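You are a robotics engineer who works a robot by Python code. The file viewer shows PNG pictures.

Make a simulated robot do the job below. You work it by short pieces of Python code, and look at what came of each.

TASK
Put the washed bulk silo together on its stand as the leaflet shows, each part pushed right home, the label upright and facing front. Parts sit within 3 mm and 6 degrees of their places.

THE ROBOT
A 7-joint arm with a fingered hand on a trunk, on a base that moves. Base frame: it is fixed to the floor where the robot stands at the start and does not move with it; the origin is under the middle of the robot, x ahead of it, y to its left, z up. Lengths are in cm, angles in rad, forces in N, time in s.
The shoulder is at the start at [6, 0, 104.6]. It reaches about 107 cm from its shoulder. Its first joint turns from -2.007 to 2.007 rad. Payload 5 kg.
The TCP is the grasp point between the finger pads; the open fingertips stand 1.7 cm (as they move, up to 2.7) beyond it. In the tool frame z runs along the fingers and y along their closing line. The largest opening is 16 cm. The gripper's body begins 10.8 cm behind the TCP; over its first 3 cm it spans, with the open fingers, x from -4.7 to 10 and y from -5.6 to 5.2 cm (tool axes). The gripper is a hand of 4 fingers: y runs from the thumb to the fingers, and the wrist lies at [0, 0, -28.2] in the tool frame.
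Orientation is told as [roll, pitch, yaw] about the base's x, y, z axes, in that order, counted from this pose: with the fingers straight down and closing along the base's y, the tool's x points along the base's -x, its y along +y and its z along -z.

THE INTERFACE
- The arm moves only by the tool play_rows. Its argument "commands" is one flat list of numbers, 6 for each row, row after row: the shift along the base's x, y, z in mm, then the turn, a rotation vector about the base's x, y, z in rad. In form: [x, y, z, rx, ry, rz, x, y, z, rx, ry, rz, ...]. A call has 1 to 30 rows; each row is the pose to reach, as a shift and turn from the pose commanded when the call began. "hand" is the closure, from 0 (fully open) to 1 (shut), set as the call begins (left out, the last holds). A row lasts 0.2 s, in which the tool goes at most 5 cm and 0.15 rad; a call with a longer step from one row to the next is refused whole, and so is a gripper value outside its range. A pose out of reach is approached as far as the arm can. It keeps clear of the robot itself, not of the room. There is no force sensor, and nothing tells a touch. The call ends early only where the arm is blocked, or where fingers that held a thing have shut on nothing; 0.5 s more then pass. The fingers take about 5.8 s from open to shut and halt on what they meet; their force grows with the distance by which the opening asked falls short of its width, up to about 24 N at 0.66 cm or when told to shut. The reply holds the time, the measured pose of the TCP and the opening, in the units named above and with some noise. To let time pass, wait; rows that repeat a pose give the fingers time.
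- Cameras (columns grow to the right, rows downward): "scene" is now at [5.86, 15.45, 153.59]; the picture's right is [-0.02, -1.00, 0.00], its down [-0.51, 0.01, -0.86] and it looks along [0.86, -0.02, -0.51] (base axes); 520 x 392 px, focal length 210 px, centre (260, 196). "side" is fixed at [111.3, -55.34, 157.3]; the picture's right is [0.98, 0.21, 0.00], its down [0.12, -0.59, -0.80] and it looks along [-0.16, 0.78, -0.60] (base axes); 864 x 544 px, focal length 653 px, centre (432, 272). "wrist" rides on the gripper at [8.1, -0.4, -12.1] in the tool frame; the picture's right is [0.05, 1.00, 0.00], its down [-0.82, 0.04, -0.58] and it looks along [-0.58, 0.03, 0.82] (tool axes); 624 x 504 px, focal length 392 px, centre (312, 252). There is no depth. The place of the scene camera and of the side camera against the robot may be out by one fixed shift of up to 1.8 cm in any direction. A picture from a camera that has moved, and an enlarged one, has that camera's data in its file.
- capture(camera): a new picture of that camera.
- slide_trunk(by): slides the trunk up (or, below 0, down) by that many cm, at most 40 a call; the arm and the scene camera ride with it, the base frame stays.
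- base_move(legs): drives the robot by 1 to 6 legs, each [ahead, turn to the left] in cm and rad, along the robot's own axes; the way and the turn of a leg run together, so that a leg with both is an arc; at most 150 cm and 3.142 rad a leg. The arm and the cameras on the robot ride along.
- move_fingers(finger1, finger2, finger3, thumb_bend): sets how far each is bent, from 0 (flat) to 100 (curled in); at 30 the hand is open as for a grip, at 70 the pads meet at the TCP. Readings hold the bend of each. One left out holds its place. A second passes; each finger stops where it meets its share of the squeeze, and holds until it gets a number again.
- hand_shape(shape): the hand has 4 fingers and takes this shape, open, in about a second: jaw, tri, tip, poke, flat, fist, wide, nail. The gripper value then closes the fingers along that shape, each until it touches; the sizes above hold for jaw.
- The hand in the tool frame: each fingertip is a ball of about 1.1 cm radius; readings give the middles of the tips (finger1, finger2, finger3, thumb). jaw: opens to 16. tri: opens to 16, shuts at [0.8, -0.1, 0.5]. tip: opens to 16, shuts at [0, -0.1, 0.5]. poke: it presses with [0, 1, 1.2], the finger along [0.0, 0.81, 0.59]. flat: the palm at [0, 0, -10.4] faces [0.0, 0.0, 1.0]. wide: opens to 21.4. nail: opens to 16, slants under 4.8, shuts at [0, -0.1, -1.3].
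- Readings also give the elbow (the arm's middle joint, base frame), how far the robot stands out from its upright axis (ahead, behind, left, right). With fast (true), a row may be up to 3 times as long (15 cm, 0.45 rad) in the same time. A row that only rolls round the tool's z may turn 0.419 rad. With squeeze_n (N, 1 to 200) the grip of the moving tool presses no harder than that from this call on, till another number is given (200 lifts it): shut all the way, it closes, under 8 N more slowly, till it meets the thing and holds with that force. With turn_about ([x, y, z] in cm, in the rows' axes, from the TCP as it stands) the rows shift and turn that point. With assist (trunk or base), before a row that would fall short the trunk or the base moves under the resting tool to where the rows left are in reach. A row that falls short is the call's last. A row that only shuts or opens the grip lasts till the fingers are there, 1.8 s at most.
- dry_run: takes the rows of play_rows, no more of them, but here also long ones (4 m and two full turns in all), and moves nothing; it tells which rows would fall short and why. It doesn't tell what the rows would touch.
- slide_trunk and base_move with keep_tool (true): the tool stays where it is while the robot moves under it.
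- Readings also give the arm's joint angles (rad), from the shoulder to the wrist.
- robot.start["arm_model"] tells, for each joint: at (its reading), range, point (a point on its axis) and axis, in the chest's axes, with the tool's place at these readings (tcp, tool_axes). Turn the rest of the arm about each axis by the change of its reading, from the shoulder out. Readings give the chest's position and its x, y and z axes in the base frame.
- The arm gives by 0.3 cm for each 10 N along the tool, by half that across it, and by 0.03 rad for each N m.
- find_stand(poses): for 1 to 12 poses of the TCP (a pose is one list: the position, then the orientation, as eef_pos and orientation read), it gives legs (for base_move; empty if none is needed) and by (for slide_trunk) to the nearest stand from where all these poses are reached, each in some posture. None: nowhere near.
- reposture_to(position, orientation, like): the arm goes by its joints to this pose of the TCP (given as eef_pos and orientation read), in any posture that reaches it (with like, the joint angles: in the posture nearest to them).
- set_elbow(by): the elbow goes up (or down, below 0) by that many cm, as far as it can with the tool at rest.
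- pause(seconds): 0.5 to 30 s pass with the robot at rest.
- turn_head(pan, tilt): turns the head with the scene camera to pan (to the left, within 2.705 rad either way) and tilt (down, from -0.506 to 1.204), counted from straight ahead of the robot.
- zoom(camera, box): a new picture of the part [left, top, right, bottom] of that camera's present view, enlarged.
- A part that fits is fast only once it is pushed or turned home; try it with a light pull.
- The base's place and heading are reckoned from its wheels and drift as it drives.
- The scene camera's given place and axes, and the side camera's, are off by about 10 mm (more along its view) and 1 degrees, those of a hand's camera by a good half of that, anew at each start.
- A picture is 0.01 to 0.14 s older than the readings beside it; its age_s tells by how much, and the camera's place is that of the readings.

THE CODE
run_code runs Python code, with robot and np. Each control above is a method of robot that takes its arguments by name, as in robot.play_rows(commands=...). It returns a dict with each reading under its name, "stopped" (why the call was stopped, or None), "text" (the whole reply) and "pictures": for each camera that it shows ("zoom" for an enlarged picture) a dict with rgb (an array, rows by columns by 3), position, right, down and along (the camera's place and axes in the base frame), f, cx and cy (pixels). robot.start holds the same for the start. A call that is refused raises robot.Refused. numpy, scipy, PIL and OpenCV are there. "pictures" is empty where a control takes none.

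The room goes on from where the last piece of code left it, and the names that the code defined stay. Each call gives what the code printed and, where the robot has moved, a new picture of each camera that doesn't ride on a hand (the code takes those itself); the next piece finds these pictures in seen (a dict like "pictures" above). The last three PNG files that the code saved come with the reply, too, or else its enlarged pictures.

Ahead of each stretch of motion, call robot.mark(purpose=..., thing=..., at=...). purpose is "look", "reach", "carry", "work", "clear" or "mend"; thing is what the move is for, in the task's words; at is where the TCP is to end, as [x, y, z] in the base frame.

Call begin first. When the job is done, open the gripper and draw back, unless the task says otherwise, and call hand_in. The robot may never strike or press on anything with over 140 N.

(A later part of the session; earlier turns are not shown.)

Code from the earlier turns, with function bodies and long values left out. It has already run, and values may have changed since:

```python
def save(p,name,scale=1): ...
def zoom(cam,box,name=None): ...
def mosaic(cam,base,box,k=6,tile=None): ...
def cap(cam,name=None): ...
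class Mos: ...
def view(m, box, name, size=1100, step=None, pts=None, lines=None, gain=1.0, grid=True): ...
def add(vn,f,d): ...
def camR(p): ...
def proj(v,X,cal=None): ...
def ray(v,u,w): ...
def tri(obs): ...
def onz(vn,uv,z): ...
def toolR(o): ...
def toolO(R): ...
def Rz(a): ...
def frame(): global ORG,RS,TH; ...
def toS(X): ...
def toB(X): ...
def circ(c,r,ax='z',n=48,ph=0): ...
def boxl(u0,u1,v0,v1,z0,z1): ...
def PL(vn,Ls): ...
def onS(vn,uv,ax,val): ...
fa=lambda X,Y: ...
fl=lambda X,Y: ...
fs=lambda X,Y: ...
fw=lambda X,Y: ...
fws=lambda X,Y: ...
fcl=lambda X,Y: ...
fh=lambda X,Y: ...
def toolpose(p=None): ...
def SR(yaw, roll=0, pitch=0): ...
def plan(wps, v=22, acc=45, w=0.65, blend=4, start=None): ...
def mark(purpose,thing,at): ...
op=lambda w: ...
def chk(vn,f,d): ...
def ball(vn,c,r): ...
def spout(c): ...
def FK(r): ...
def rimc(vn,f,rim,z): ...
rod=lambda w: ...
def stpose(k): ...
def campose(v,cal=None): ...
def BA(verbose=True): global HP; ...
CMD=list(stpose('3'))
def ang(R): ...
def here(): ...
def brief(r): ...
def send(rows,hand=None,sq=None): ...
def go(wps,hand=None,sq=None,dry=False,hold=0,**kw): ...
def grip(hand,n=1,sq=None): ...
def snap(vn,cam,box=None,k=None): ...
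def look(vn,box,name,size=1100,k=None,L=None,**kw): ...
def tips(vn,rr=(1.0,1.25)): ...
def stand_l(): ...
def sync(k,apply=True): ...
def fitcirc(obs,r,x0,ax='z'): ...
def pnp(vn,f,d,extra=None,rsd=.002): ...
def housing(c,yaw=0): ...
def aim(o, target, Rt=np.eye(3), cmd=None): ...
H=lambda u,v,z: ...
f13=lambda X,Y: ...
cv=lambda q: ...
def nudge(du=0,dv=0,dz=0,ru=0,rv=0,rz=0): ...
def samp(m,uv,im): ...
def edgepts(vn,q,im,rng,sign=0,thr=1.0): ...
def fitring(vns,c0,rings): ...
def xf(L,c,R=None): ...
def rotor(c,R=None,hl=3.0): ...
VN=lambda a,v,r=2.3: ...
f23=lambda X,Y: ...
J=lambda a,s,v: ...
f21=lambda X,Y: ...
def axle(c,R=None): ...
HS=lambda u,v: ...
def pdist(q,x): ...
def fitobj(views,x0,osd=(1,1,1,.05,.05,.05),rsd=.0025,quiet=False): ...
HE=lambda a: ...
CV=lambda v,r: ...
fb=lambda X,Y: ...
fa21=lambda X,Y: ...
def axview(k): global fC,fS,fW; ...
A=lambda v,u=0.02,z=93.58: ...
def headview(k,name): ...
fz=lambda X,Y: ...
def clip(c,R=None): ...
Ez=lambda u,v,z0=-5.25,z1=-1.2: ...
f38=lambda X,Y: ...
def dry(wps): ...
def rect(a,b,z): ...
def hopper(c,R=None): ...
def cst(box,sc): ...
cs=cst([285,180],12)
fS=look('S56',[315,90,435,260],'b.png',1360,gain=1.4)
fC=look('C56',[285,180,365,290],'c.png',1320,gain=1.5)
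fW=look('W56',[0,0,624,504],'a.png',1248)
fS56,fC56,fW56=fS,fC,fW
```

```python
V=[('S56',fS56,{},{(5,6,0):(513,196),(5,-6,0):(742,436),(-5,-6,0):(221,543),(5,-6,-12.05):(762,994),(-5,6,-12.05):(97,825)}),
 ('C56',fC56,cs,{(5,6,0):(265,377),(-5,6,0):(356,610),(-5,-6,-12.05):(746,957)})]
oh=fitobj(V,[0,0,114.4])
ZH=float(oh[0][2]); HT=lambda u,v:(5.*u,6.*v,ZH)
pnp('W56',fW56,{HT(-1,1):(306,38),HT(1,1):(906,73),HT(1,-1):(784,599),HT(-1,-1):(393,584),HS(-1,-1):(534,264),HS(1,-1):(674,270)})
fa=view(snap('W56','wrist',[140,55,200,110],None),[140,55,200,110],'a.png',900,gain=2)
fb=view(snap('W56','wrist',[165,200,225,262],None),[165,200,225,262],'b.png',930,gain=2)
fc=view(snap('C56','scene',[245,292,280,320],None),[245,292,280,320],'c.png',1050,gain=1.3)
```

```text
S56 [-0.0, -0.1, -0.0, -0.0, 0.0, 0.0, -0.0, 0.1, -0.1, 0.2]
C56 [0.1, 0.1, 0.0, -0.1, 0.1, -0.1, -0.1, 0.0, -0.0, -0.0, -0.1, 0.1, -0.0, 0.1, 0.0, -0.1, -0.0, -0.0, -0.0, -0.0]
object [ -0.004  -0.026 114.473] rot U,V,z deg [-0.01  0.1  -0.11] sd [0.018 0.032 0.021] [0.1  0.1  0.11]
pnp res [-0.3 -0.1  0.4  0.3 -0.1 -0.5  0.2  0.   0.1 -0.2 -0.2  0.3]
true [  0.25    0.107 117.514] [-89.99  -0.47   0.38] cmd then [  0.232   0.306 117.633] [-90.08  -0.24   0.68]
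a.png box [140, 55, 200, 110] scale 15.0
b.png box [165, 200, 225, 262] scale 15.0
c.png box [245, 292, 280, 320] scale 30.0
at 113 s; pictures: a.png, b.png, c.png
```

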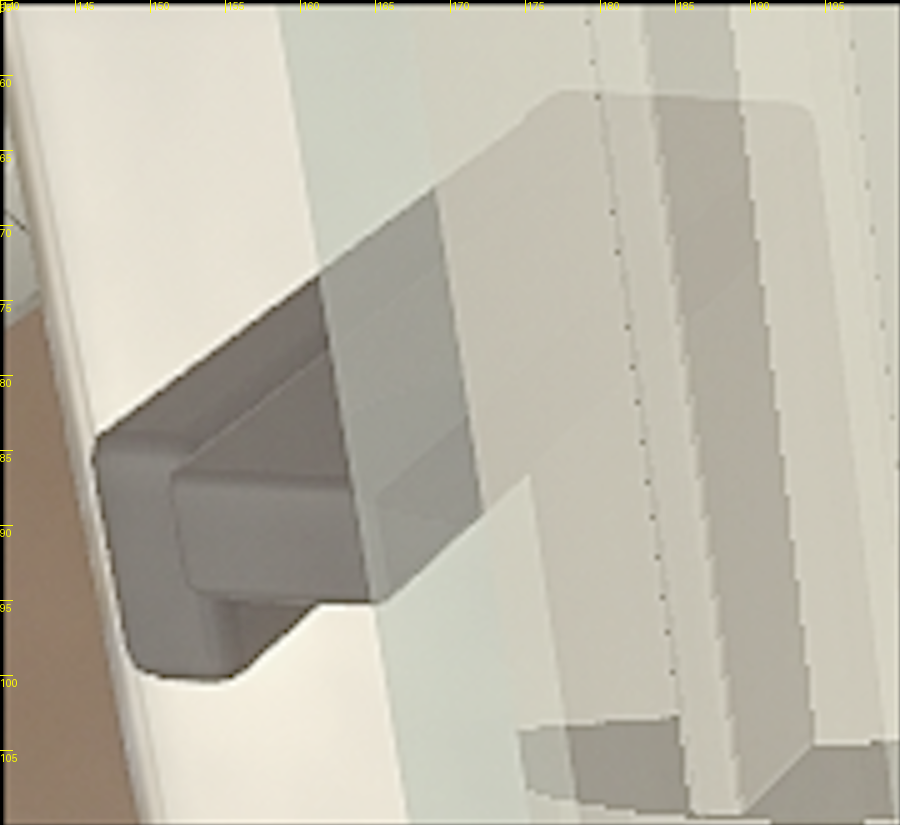

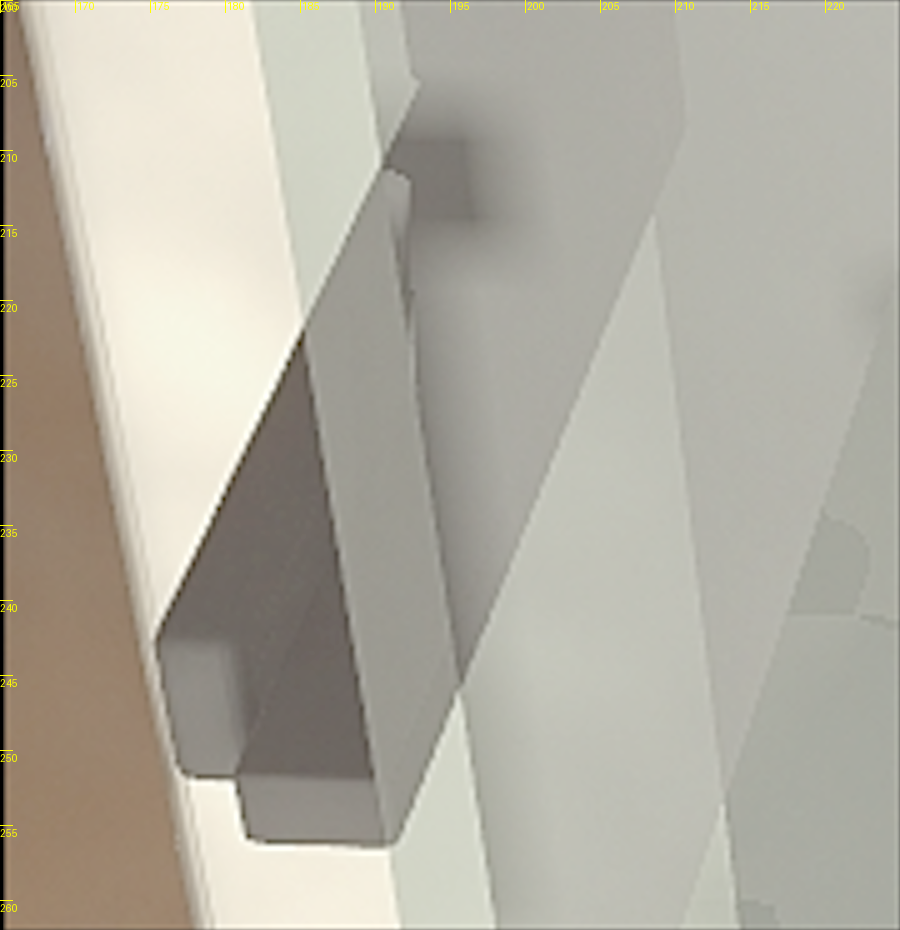

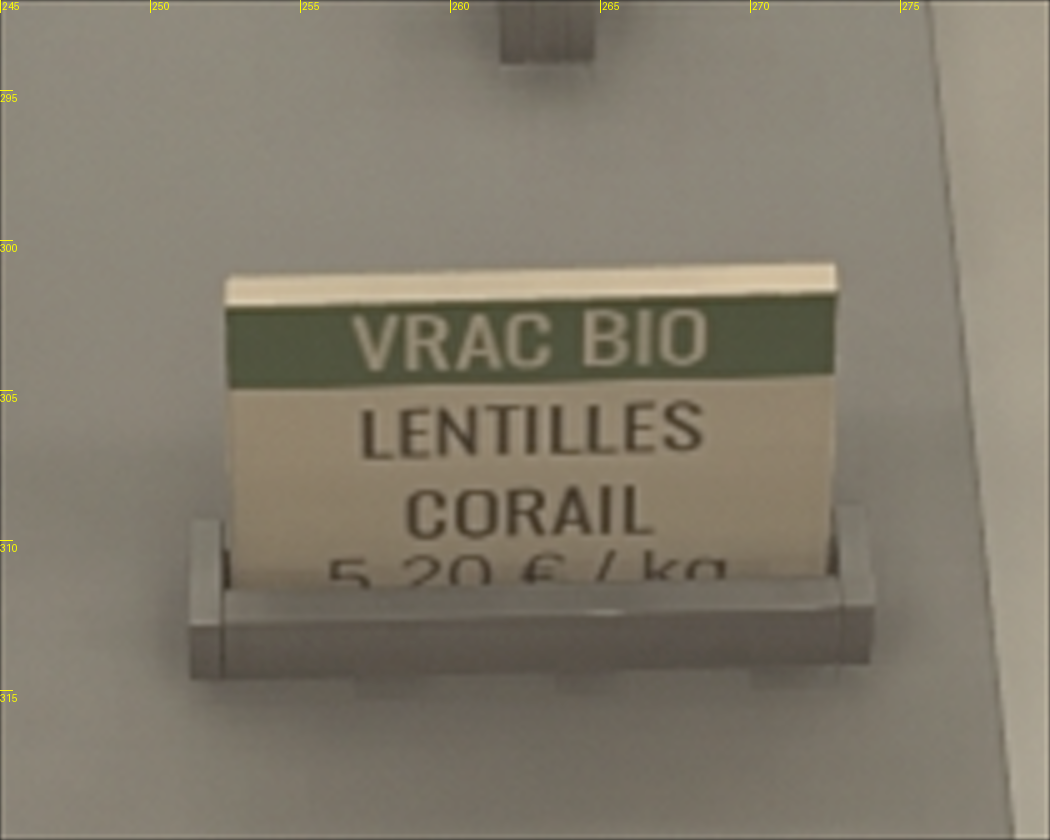

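```python
print('left bar',[onS('W56',fa(*p),2,ZH-.1) for p in [(173,472),(188,597),(375,603)]])
print('left lip',[onS('W56',fa(*p),2,ZH-.3) for p in [(93,437),(135,678),(238,682)]])
print('right bar',[onS('W56',fb(*p),2,ZH-.1) for p in [(236,774),(246,843),(396,848)]])
print('right lip',[onS('W56',fb(*p),2,ZH-.3) for p in [(155,637),(234,640),(180,777)]])
RL=SR(-90,0,-4)
mark('reach','label',[-8.15,21.1,86.4])
wps=[([-4,13,117.8],SR(-90,0,-1),22),([-8.15,21.1,105],SR(-90,0,-3),22),([-8.15,21.1,93],RL,22),([-8.15,21.1,89.8],RL,10)]
go(wps,dry=True)
r=go(wps,hand=op(3.2))
fW=look('W57',[160,40,460,290],'a.png',1200)
fS=look('S57',[265,185,335,275],'b.png',1260,gain=1.3)
fC=look('C57',[240,275,290,320],'c.png',1200,gain=1.4)
```

```text
left bar [array([ -5.47,   3.86, 114.37]), array([ -5.49,   3.57, 114.37]), array([ -5.04,   3.58, 114.37])]
left lip [array([ -5.73,   3.88, 114.17]), array([ -5.73,   3.31, 114.17]), array([ -5.48,   3.32, 114.17])]
right bar [array([ -5.49,  -3.54, 114.37]), array([ -5.49,  -3.81, 114.37]), array([ -5.02,  -3.81, 114.37])]
right lip [array([ -5.74,  -3.17, 114.17]), array([ -5.49,  -3.17, 114.17]), array([ -5.74,  -3.71, 114.17])]
13 every row is in reach
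fingertips at the last pose, as now bent (base frame): [[67.5, 49.2, 89.7], [69.2, 46.7, 89.6], [71.0, 44.3, 89.6], [57.3, 38.1, 88.8]]
13 rows {'stopped': None, 'clock': 115.9, 'opening': 3.26, 'bend': [62.0, 62.0, 62.0, 62.0], 'fingertips': [[2.97, 2.65, 0.52], [-0.01, 2.56, 0.58], [-3.08, 2.61, 0.62], [-0.01, -2.8, 0.46]], 'joint angles': [-0.452, 0.213, -0.157, 2.108, -0.218, 0.878, 0.059], 'chest position': [30.93, 3.01, 104.68]}
CMD [-8.15 21.1  89.8 ] [-90.  -0.  -4.]  read [-8.11  21.023 89.55 ] [-89.81  -0.22  -4.18]
a.png box [160, 40, 460, 290] scale 4.0
b.png box [265, 185, 335, 275] scale 14.0
c.png box [240, 275, 290, 320] scale 24.0
at 116 s; pictures: scene, side, a.png, b.png, c.png
```

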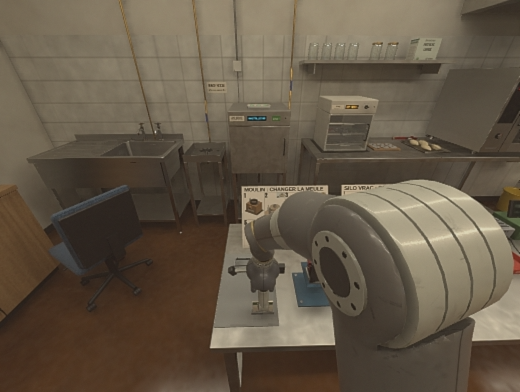

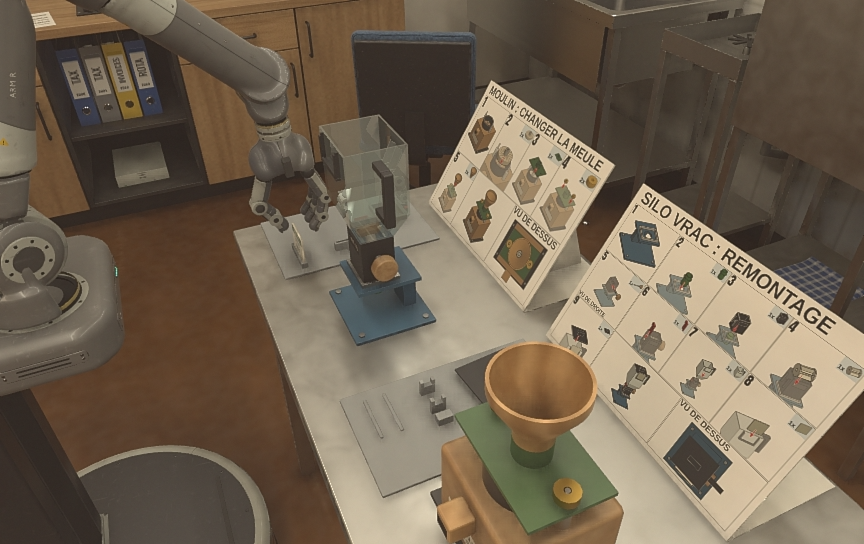

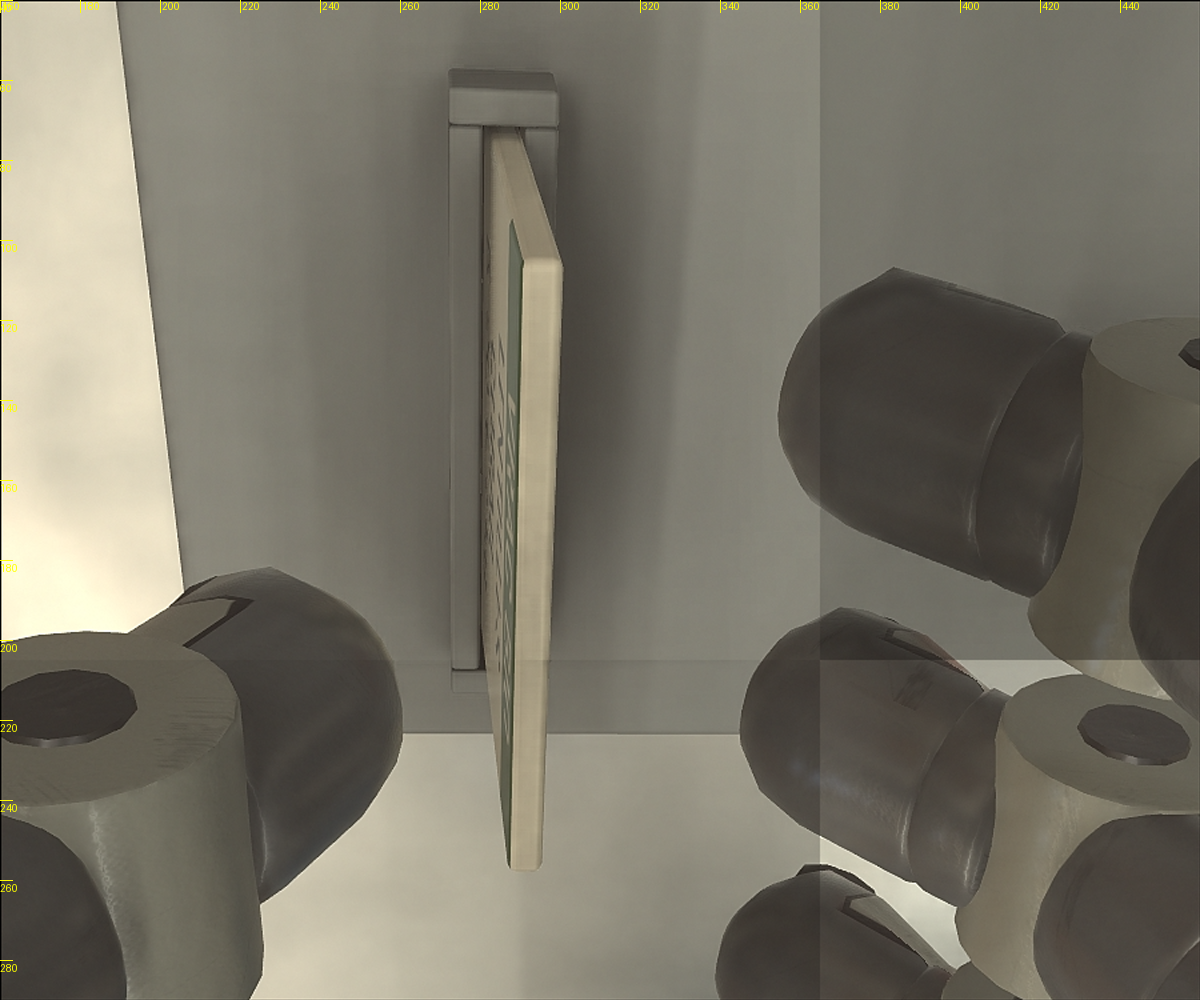

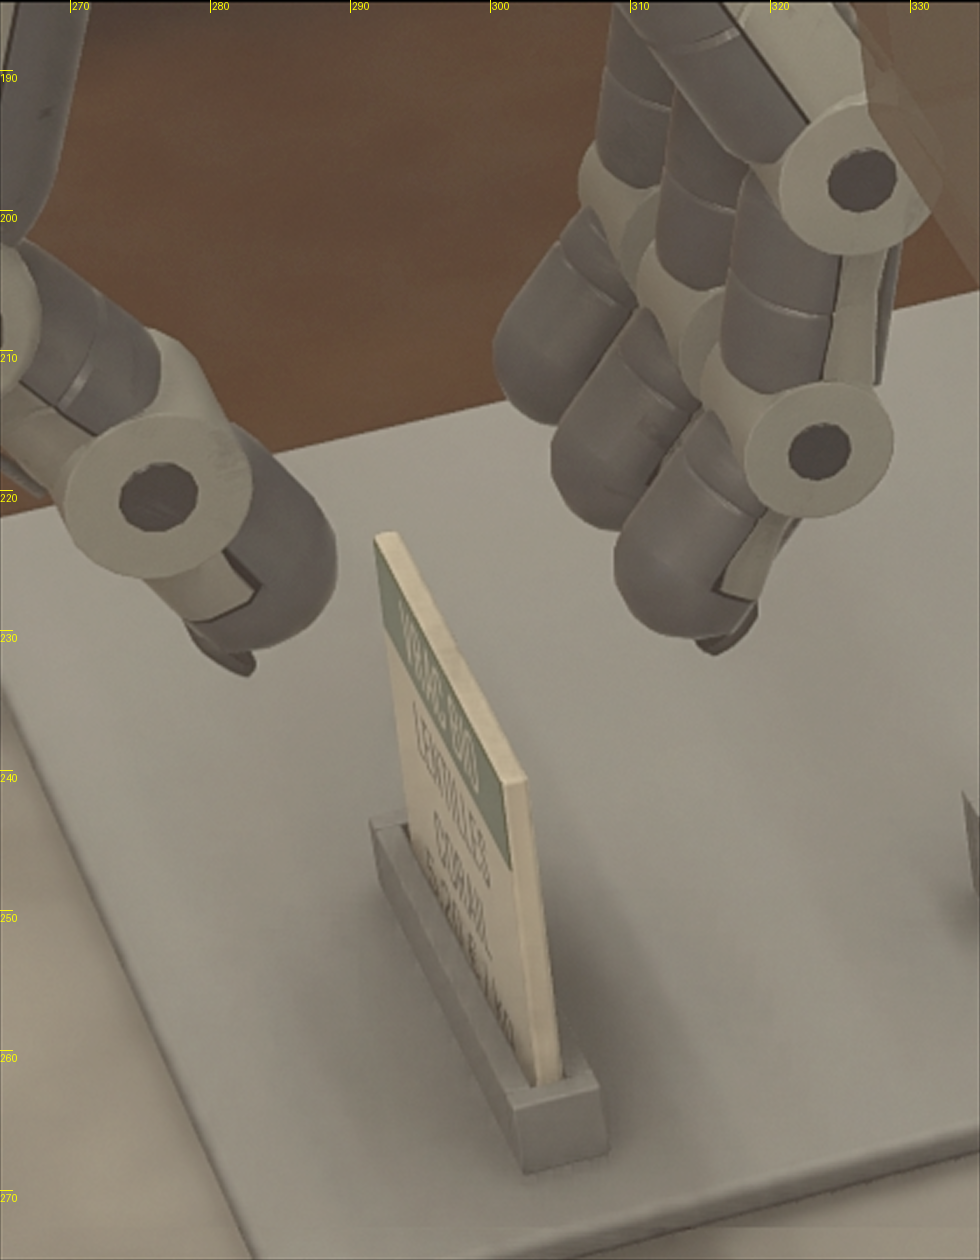

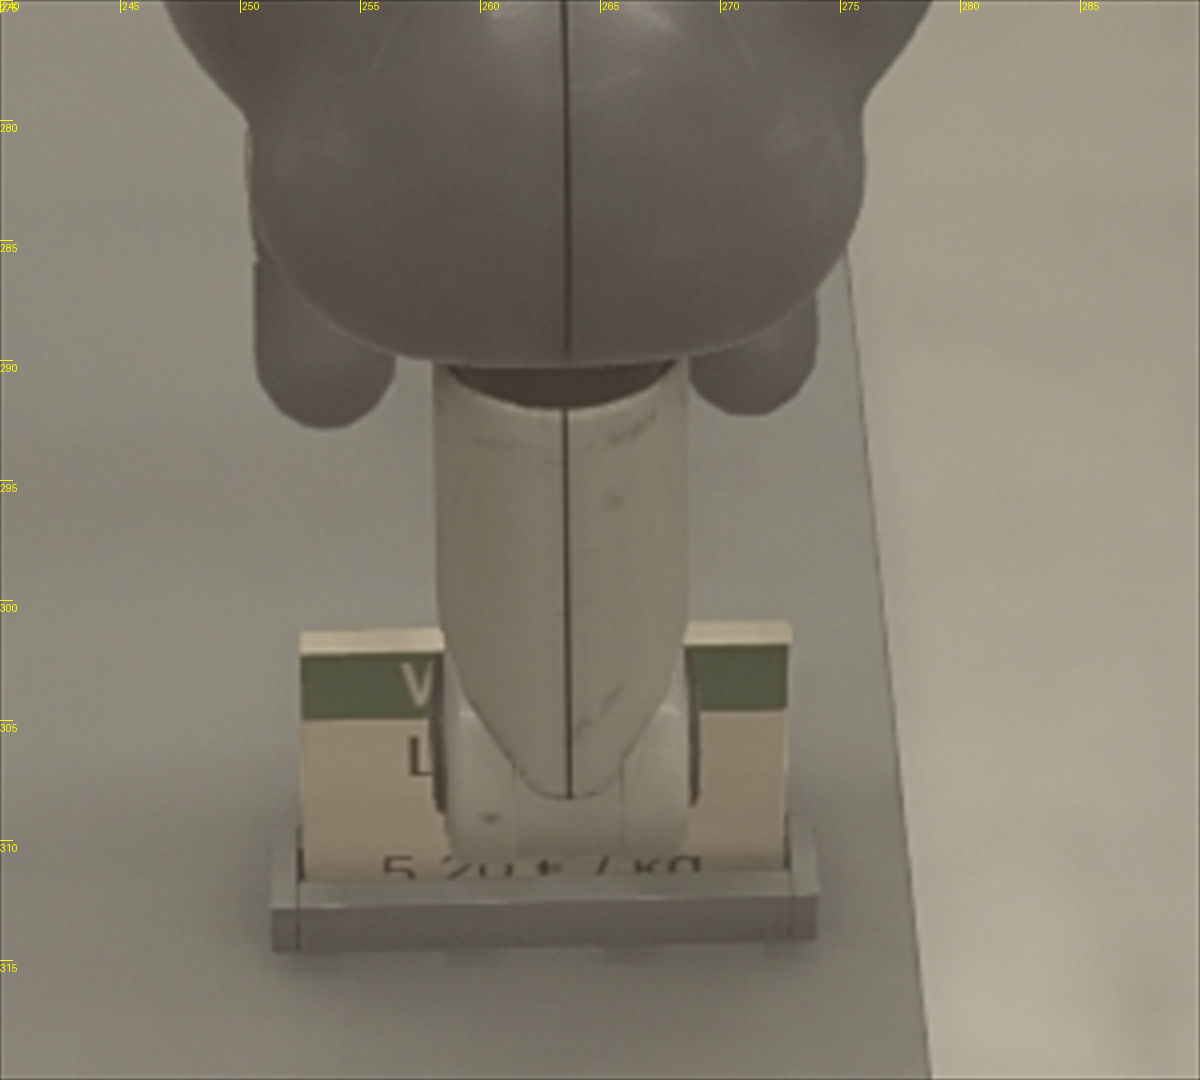

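```python
print('wrist',[onS('W57',fW(*p),2,86.73) for p in [(523,258),(563,260),(510,869),(541,870)]])
print('side',[onS('S57',fS(*p),2,86.73) for p in [(373,535),(397,531),(503,783),(528,777)]])
print('holder side',[onS('S57',fS(*p),1,17.04) for p in [(513,1106),(600,1087),(523,1175),(608,1153)]])
for n,a,b,c in [('FL',(523,258),(373,535),(299,656)),('BL',(563,260),(397,531),(300,631)),('FR',(510,869),(503,783),(792,644)),('BR',(541,870),(528,777),(790,620))]:
    print(n,toS(tri([('W57',*fW(*a)),('S57',*fS(*b)),('C57',*fC(*c))])).round(2))
pnp('W57',fW,{'lbL':(543,259),'lbR':(525.5,869.5)})
print('wrist',[onS('W57',fW(*p),2,86.73) for p in [(523,258),(563,260),(510,869),(541,870)]])
print('holder',[onS('W57',fW(*p),2,81.75) for p in [(448,124),(482,125),(526,127),(560,128),(452,669),(480,669)]])
```

```text
wrist [array([-8.56, 24.5 , 86.73]), array([-8.2 , 24.5 , 86.73]), array([-8.55, 17.58, 86.73]), array([-8.19, 17.56, 86.73])]
side [array([-8.48, 24.52, 86.73]), array([-8.15, 24.47, 86.73]), array([-8.47, 17.56, 86.73]), array([-8.12, 17.55, 86.73])]
holder side [array([-9.14, 17.04, 81.78]), array([-7.9 , 17.04, 81.72]), array([-9.16, 17.04, 80.58]), array([-7.93, 17.04, 80.58])]
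FL [-8.52 24.53 86.74]
BL [-8.16 24.51 86.73]
FR [-8.51 17.57 86.73]
BR [-8.15 17.56 86.73]
pnp res [ 0.  0. -0. -0.]
true [-8.007 20.994 89.515] [-89.84  -0.27  -4.23] cmd then [-8.15 21.1  89.8 ] [-90.  -0.  -4.]
wrist [array([-8.46, 24.48, 86.73]), array([-8.1 , 24.48, 86.73]), array([-8.45, 17.57, 86.73]), array([-8.09, 17.56, 86.73])]
holder [array([-9.12, 24.58, 81.75]), array([-8.73, 24.58, 81.75]), array([-8.22, 24.58, 81.75]), array([-7.83, 24.59, 81.75]), array([-9.1 , 17.4 , 81.75]), array([-8.7 , 17.41, 81.75])]
at 116 s; pictures: none, as the robot has not moved
```

```python
rows=[nudge(-.1,.02,-1.3),nudge(-.17,.04,-2.5),nudge(-.17,.04,-3.12)]+[nudge(-.17,.04,-3.12)]*6
r=send(rows,hand=1,sq=12)
fW=look('W58',[160,40,460,320],'a.png',1200)
fS=look('S58',[265,185,335,275],'b.png',1260,gain=1.3)
```

```text
9 rows {'stopped': None, 'clock': 118.2, 'opening': 0.17, 'bend': [70.0, 70.0, 70.0, 69.0], 'fingertips': [[3.05, 0.98, 0.66], [-0.1, 0.99, 0.66], [-3.02, 0.98, 0.56], [-0.03, -1.3, 0.42]], 'joint angles': [-0.447, 0.26, -0.15, 2.143, -0.18, 0.78, 0.082], 'chest position': [30.95, 3.01, 104.68]}
CMD [-8.32 21.14 86.68] [-90.  -0.  -4.]  read [-8.362 20.983 86.55 ] [-89.81  -0.22  -4.18]
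a.png box [160, 40, 460, 320] scale 4.0
b.png box [265, 185, 335, 275] scale 14.0
at 118 s; pictures: scene, side, a.png, b.png
```

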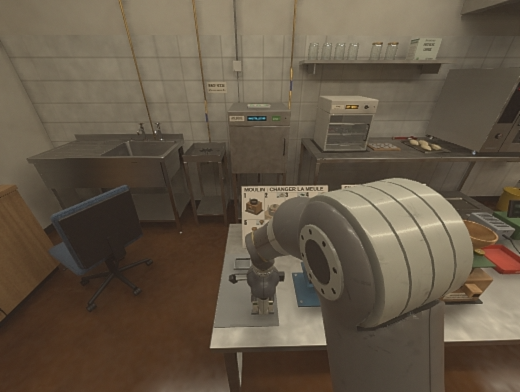

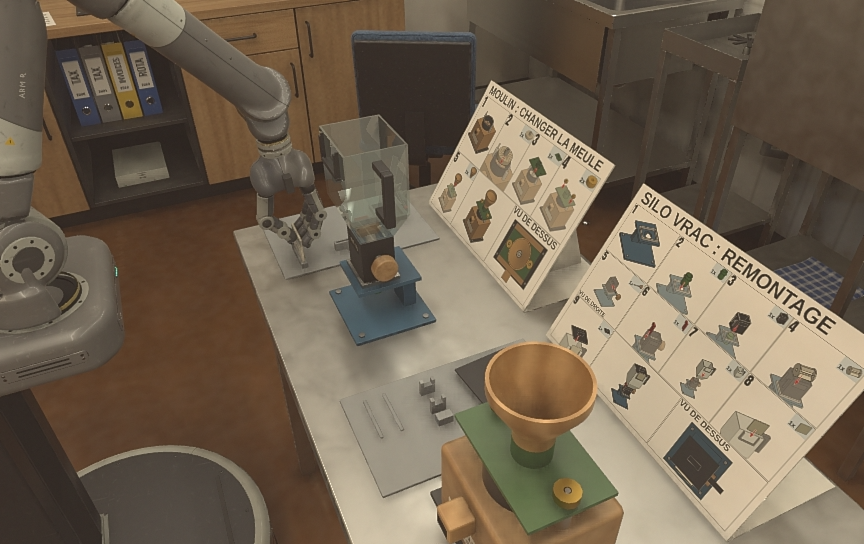

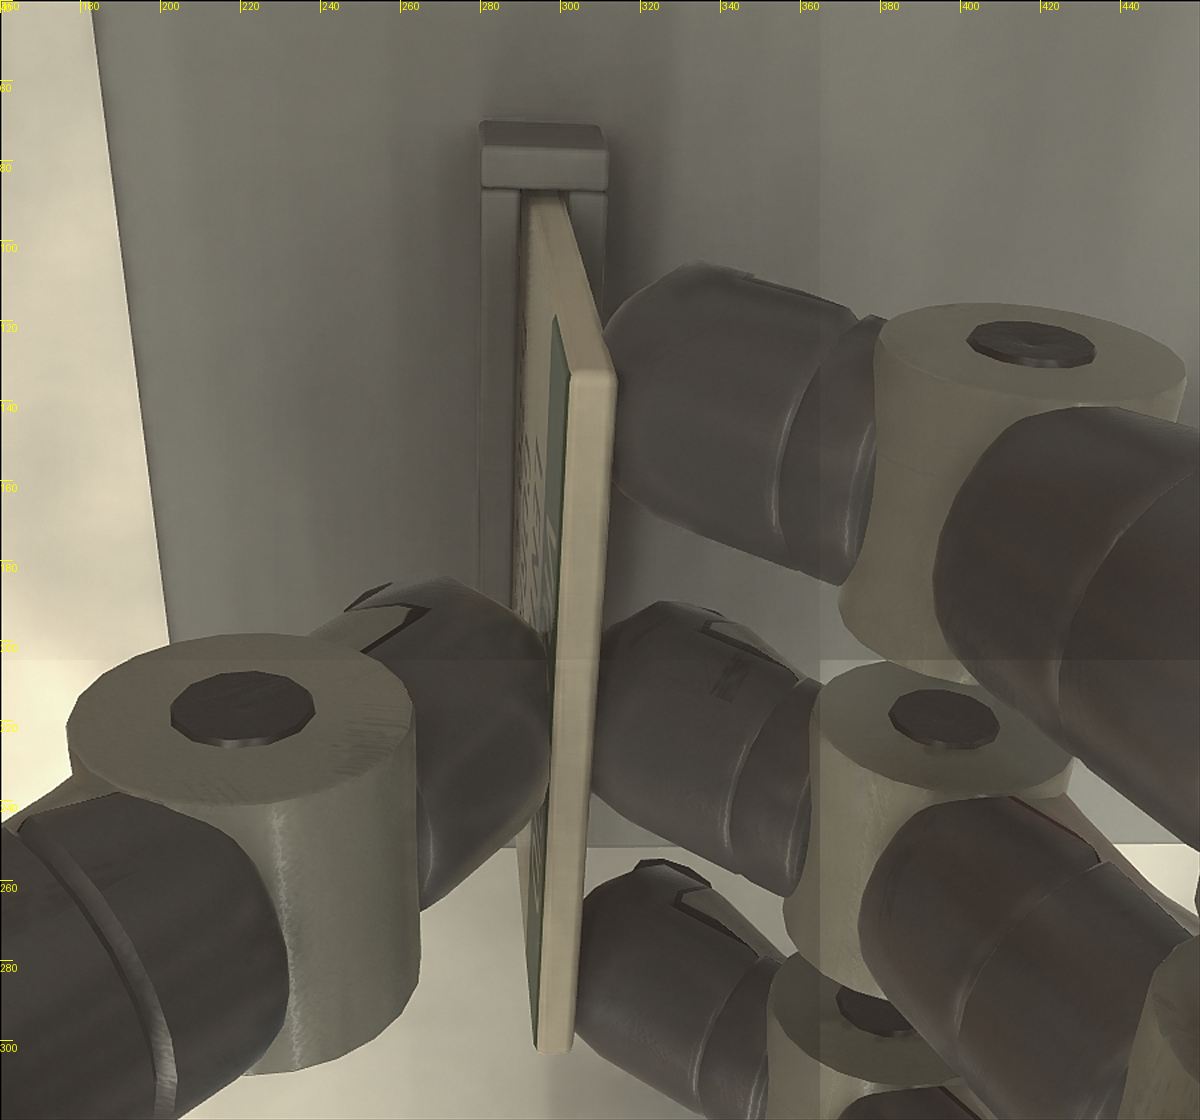

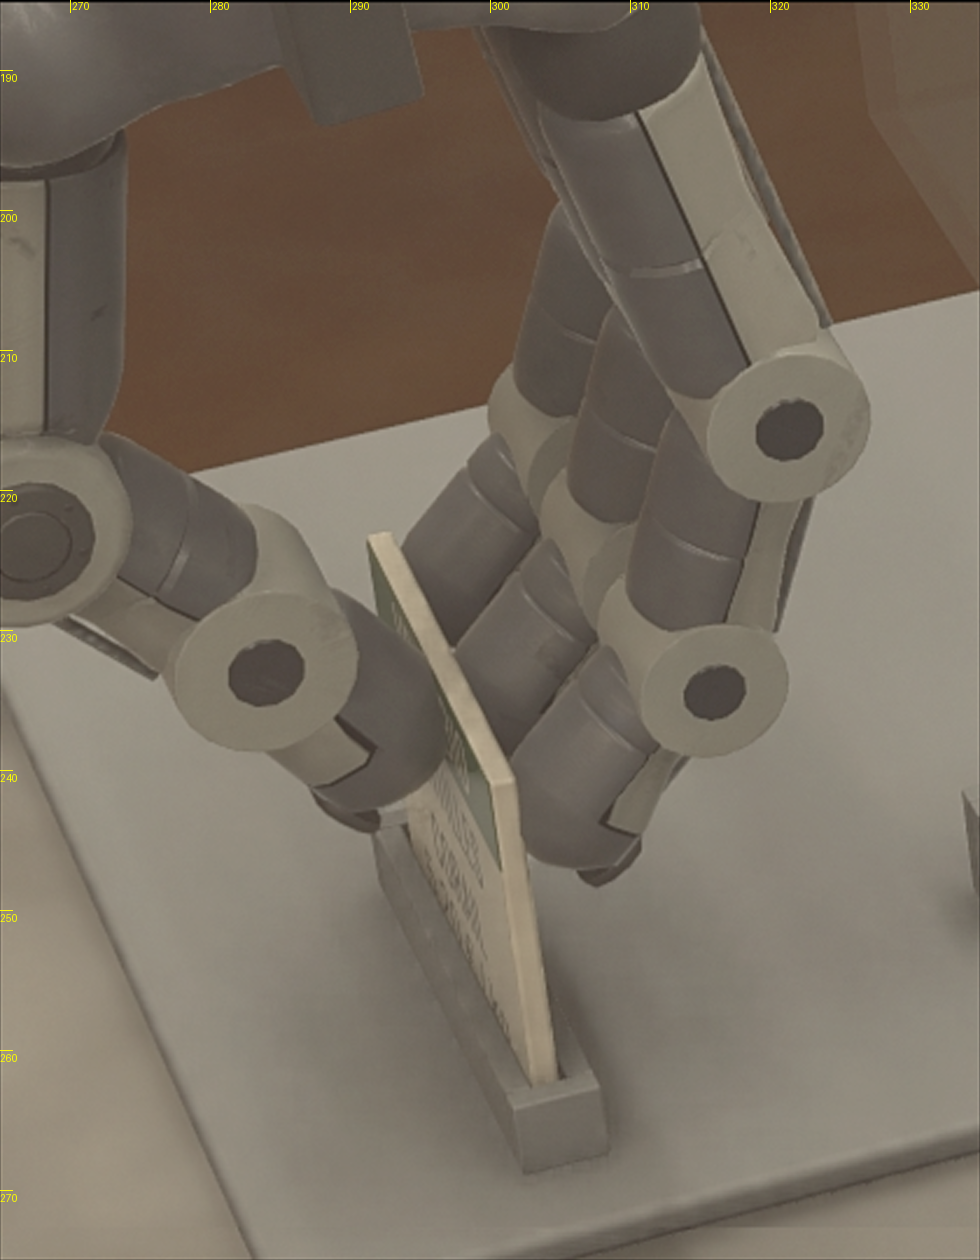

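```python
mark('carry','label',[-5.15,0.12,116.2])
wps=[([-8.32,21.14,88.8],RL,7),([-8.3,18,112],RL,22),([-7,10.5,122.5],RL,22),([-5.15,0.12,122.7],RL,18),([-5.15,0.12,121.6],RL,6)]
go(wps,dry=True,blend=3)
r=go(wps,blend=3)
fW=look('W59',[200,20,440,320],'a.png',1200,gain=1.3)
fS=look('S59',[295,70,365,190],'b.png',1320,gain=1.3)
fC=look('C59',[305,200,365,250],'c.png',1200,gain=1.4)
```

```text
15 every row is in reach
fingertips at the last pose, as now bent (base frame): [[77.1, 30.2, 121.0], [78.9, 27.8, 121.0], [80.5, 25.3, 121.0], [77.0, 26.4, 121.1]]
15 rows {'stopped': None, 'clock': 121.7, 'opening': 0.1, 'bend': [70.0, 70.0, 71.0, 69.0], 'fingertips': [[3.05, 0.98, 0.66], [-0.05, 0.91, 0.58], [-3.02, 0.98, 0.56], [-0.03, -1.3, 0.42]], 'joint angles': [-0.171, 0.056, -0.368, 1.449, -0.581, 1.908, -0.81], 'chest position': [30.96, 2.99, 104.68]}
CMD [ -5.15   0.12 121.6 ] [-90.  -0.  -4.]  read [ -5.105  -0.044 121.48 ] [-89.82  -0.1   -4.18]
a.png box [200, 20, 440, 320] scale 4.0
b.png box [295, 70, 365, 190] scale 11.0
c.png box [305, 200, 365, 250] scale 20.0
at 122 s; pictures: scene, side, a.png, b.png, c.png
```

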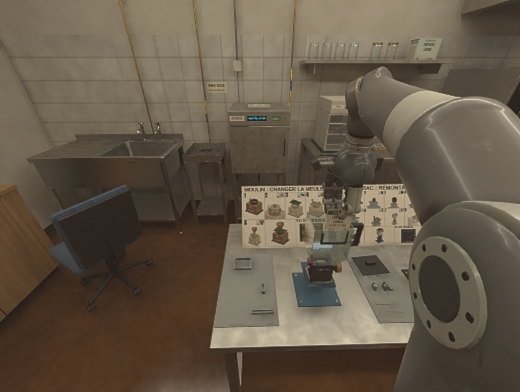

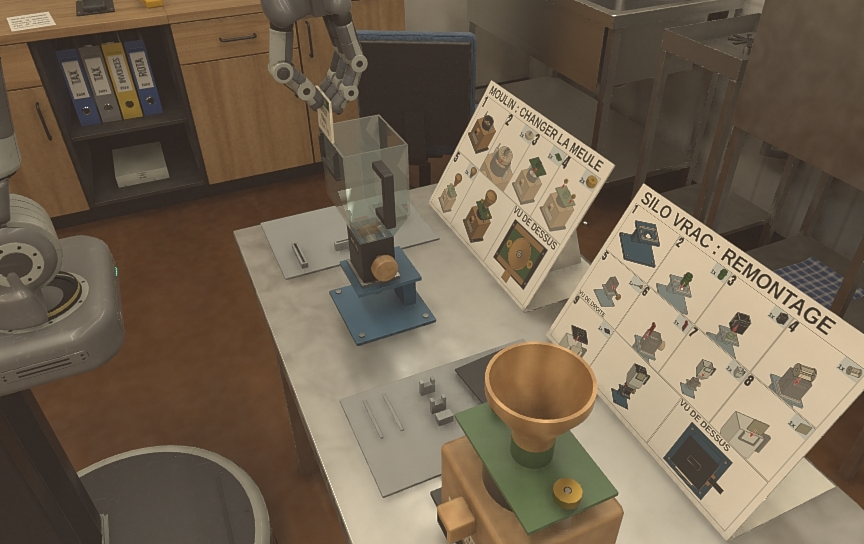

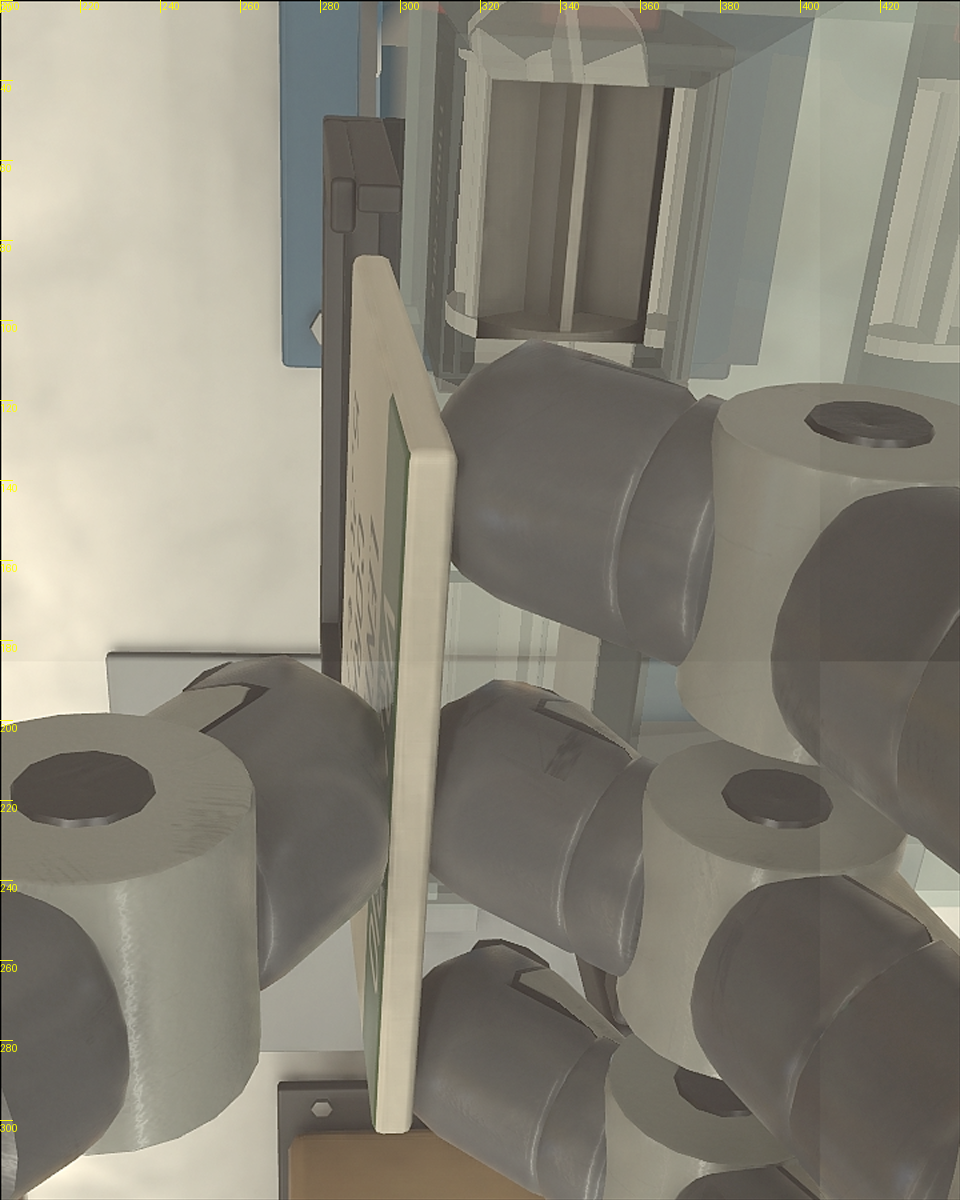

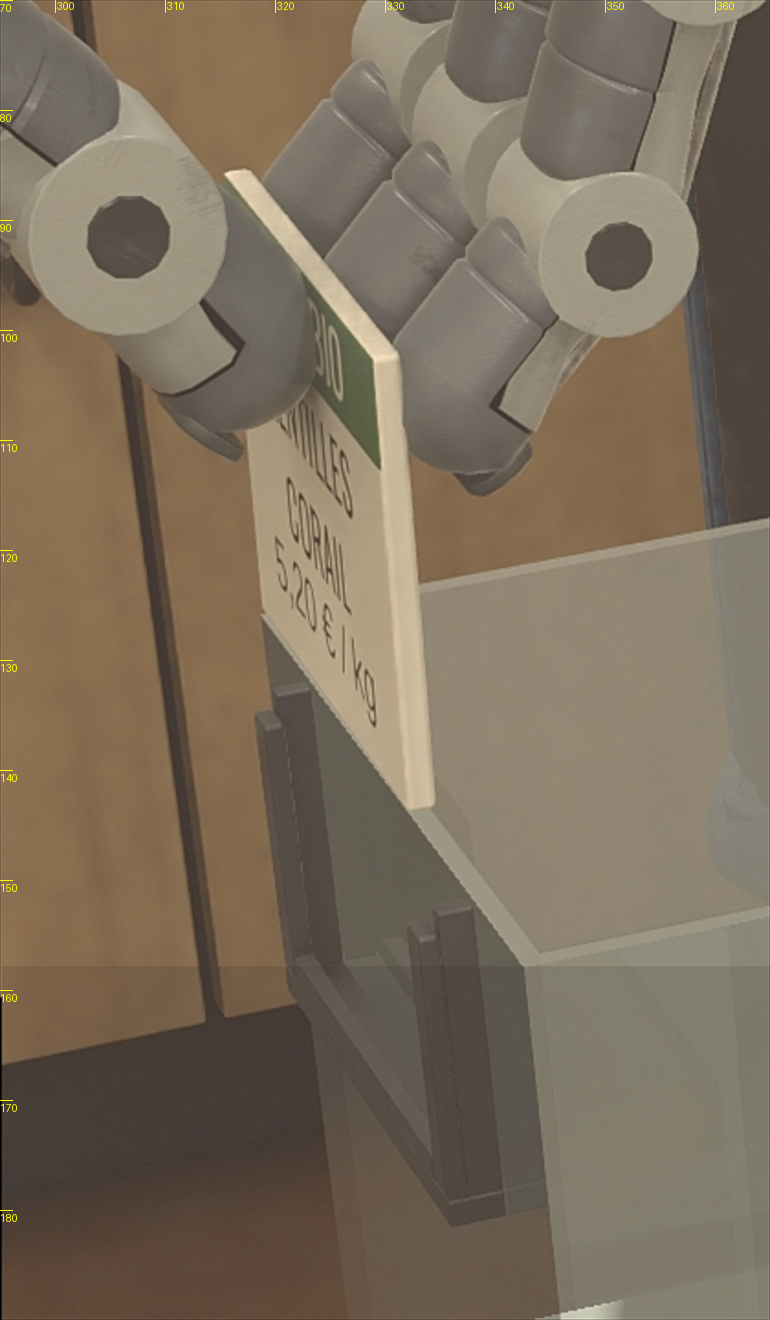

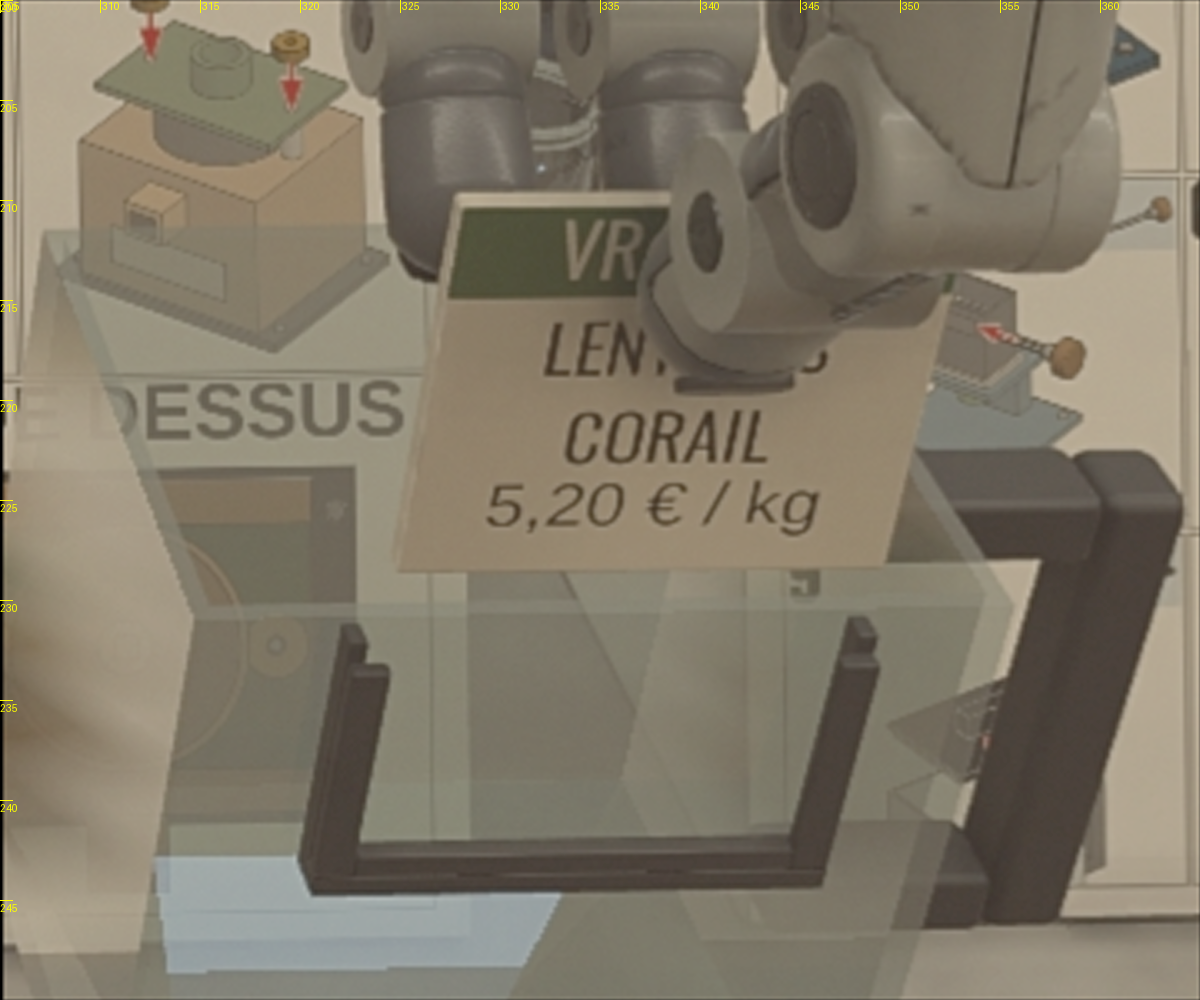

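```python
fW59,fS59,fC59=fW,fS,fC
WB=[268,42,318,102]; SB=[312,118,346,162]; CB=[312,220,358,248]
fa=view(snap('W59','wrist',WB,None),WB,'a.png',1200,gain=1.6)
fb=view(snap('S59','side',SB,None),SB,'b.png',1100,gain=1.5)
fc=view(snap('C59','scene',CB,None),CB,'c.png',1380,gain=1.6)
```

```text
a.png box [268, 42, 318, 102] scale 20.0
b.png box [312, 118, 346, 162] scale 25.0
c.png box [312, 220, 358, 248] scale 30.0
at 122 s; pictures: a.png, b.png, c.png
```

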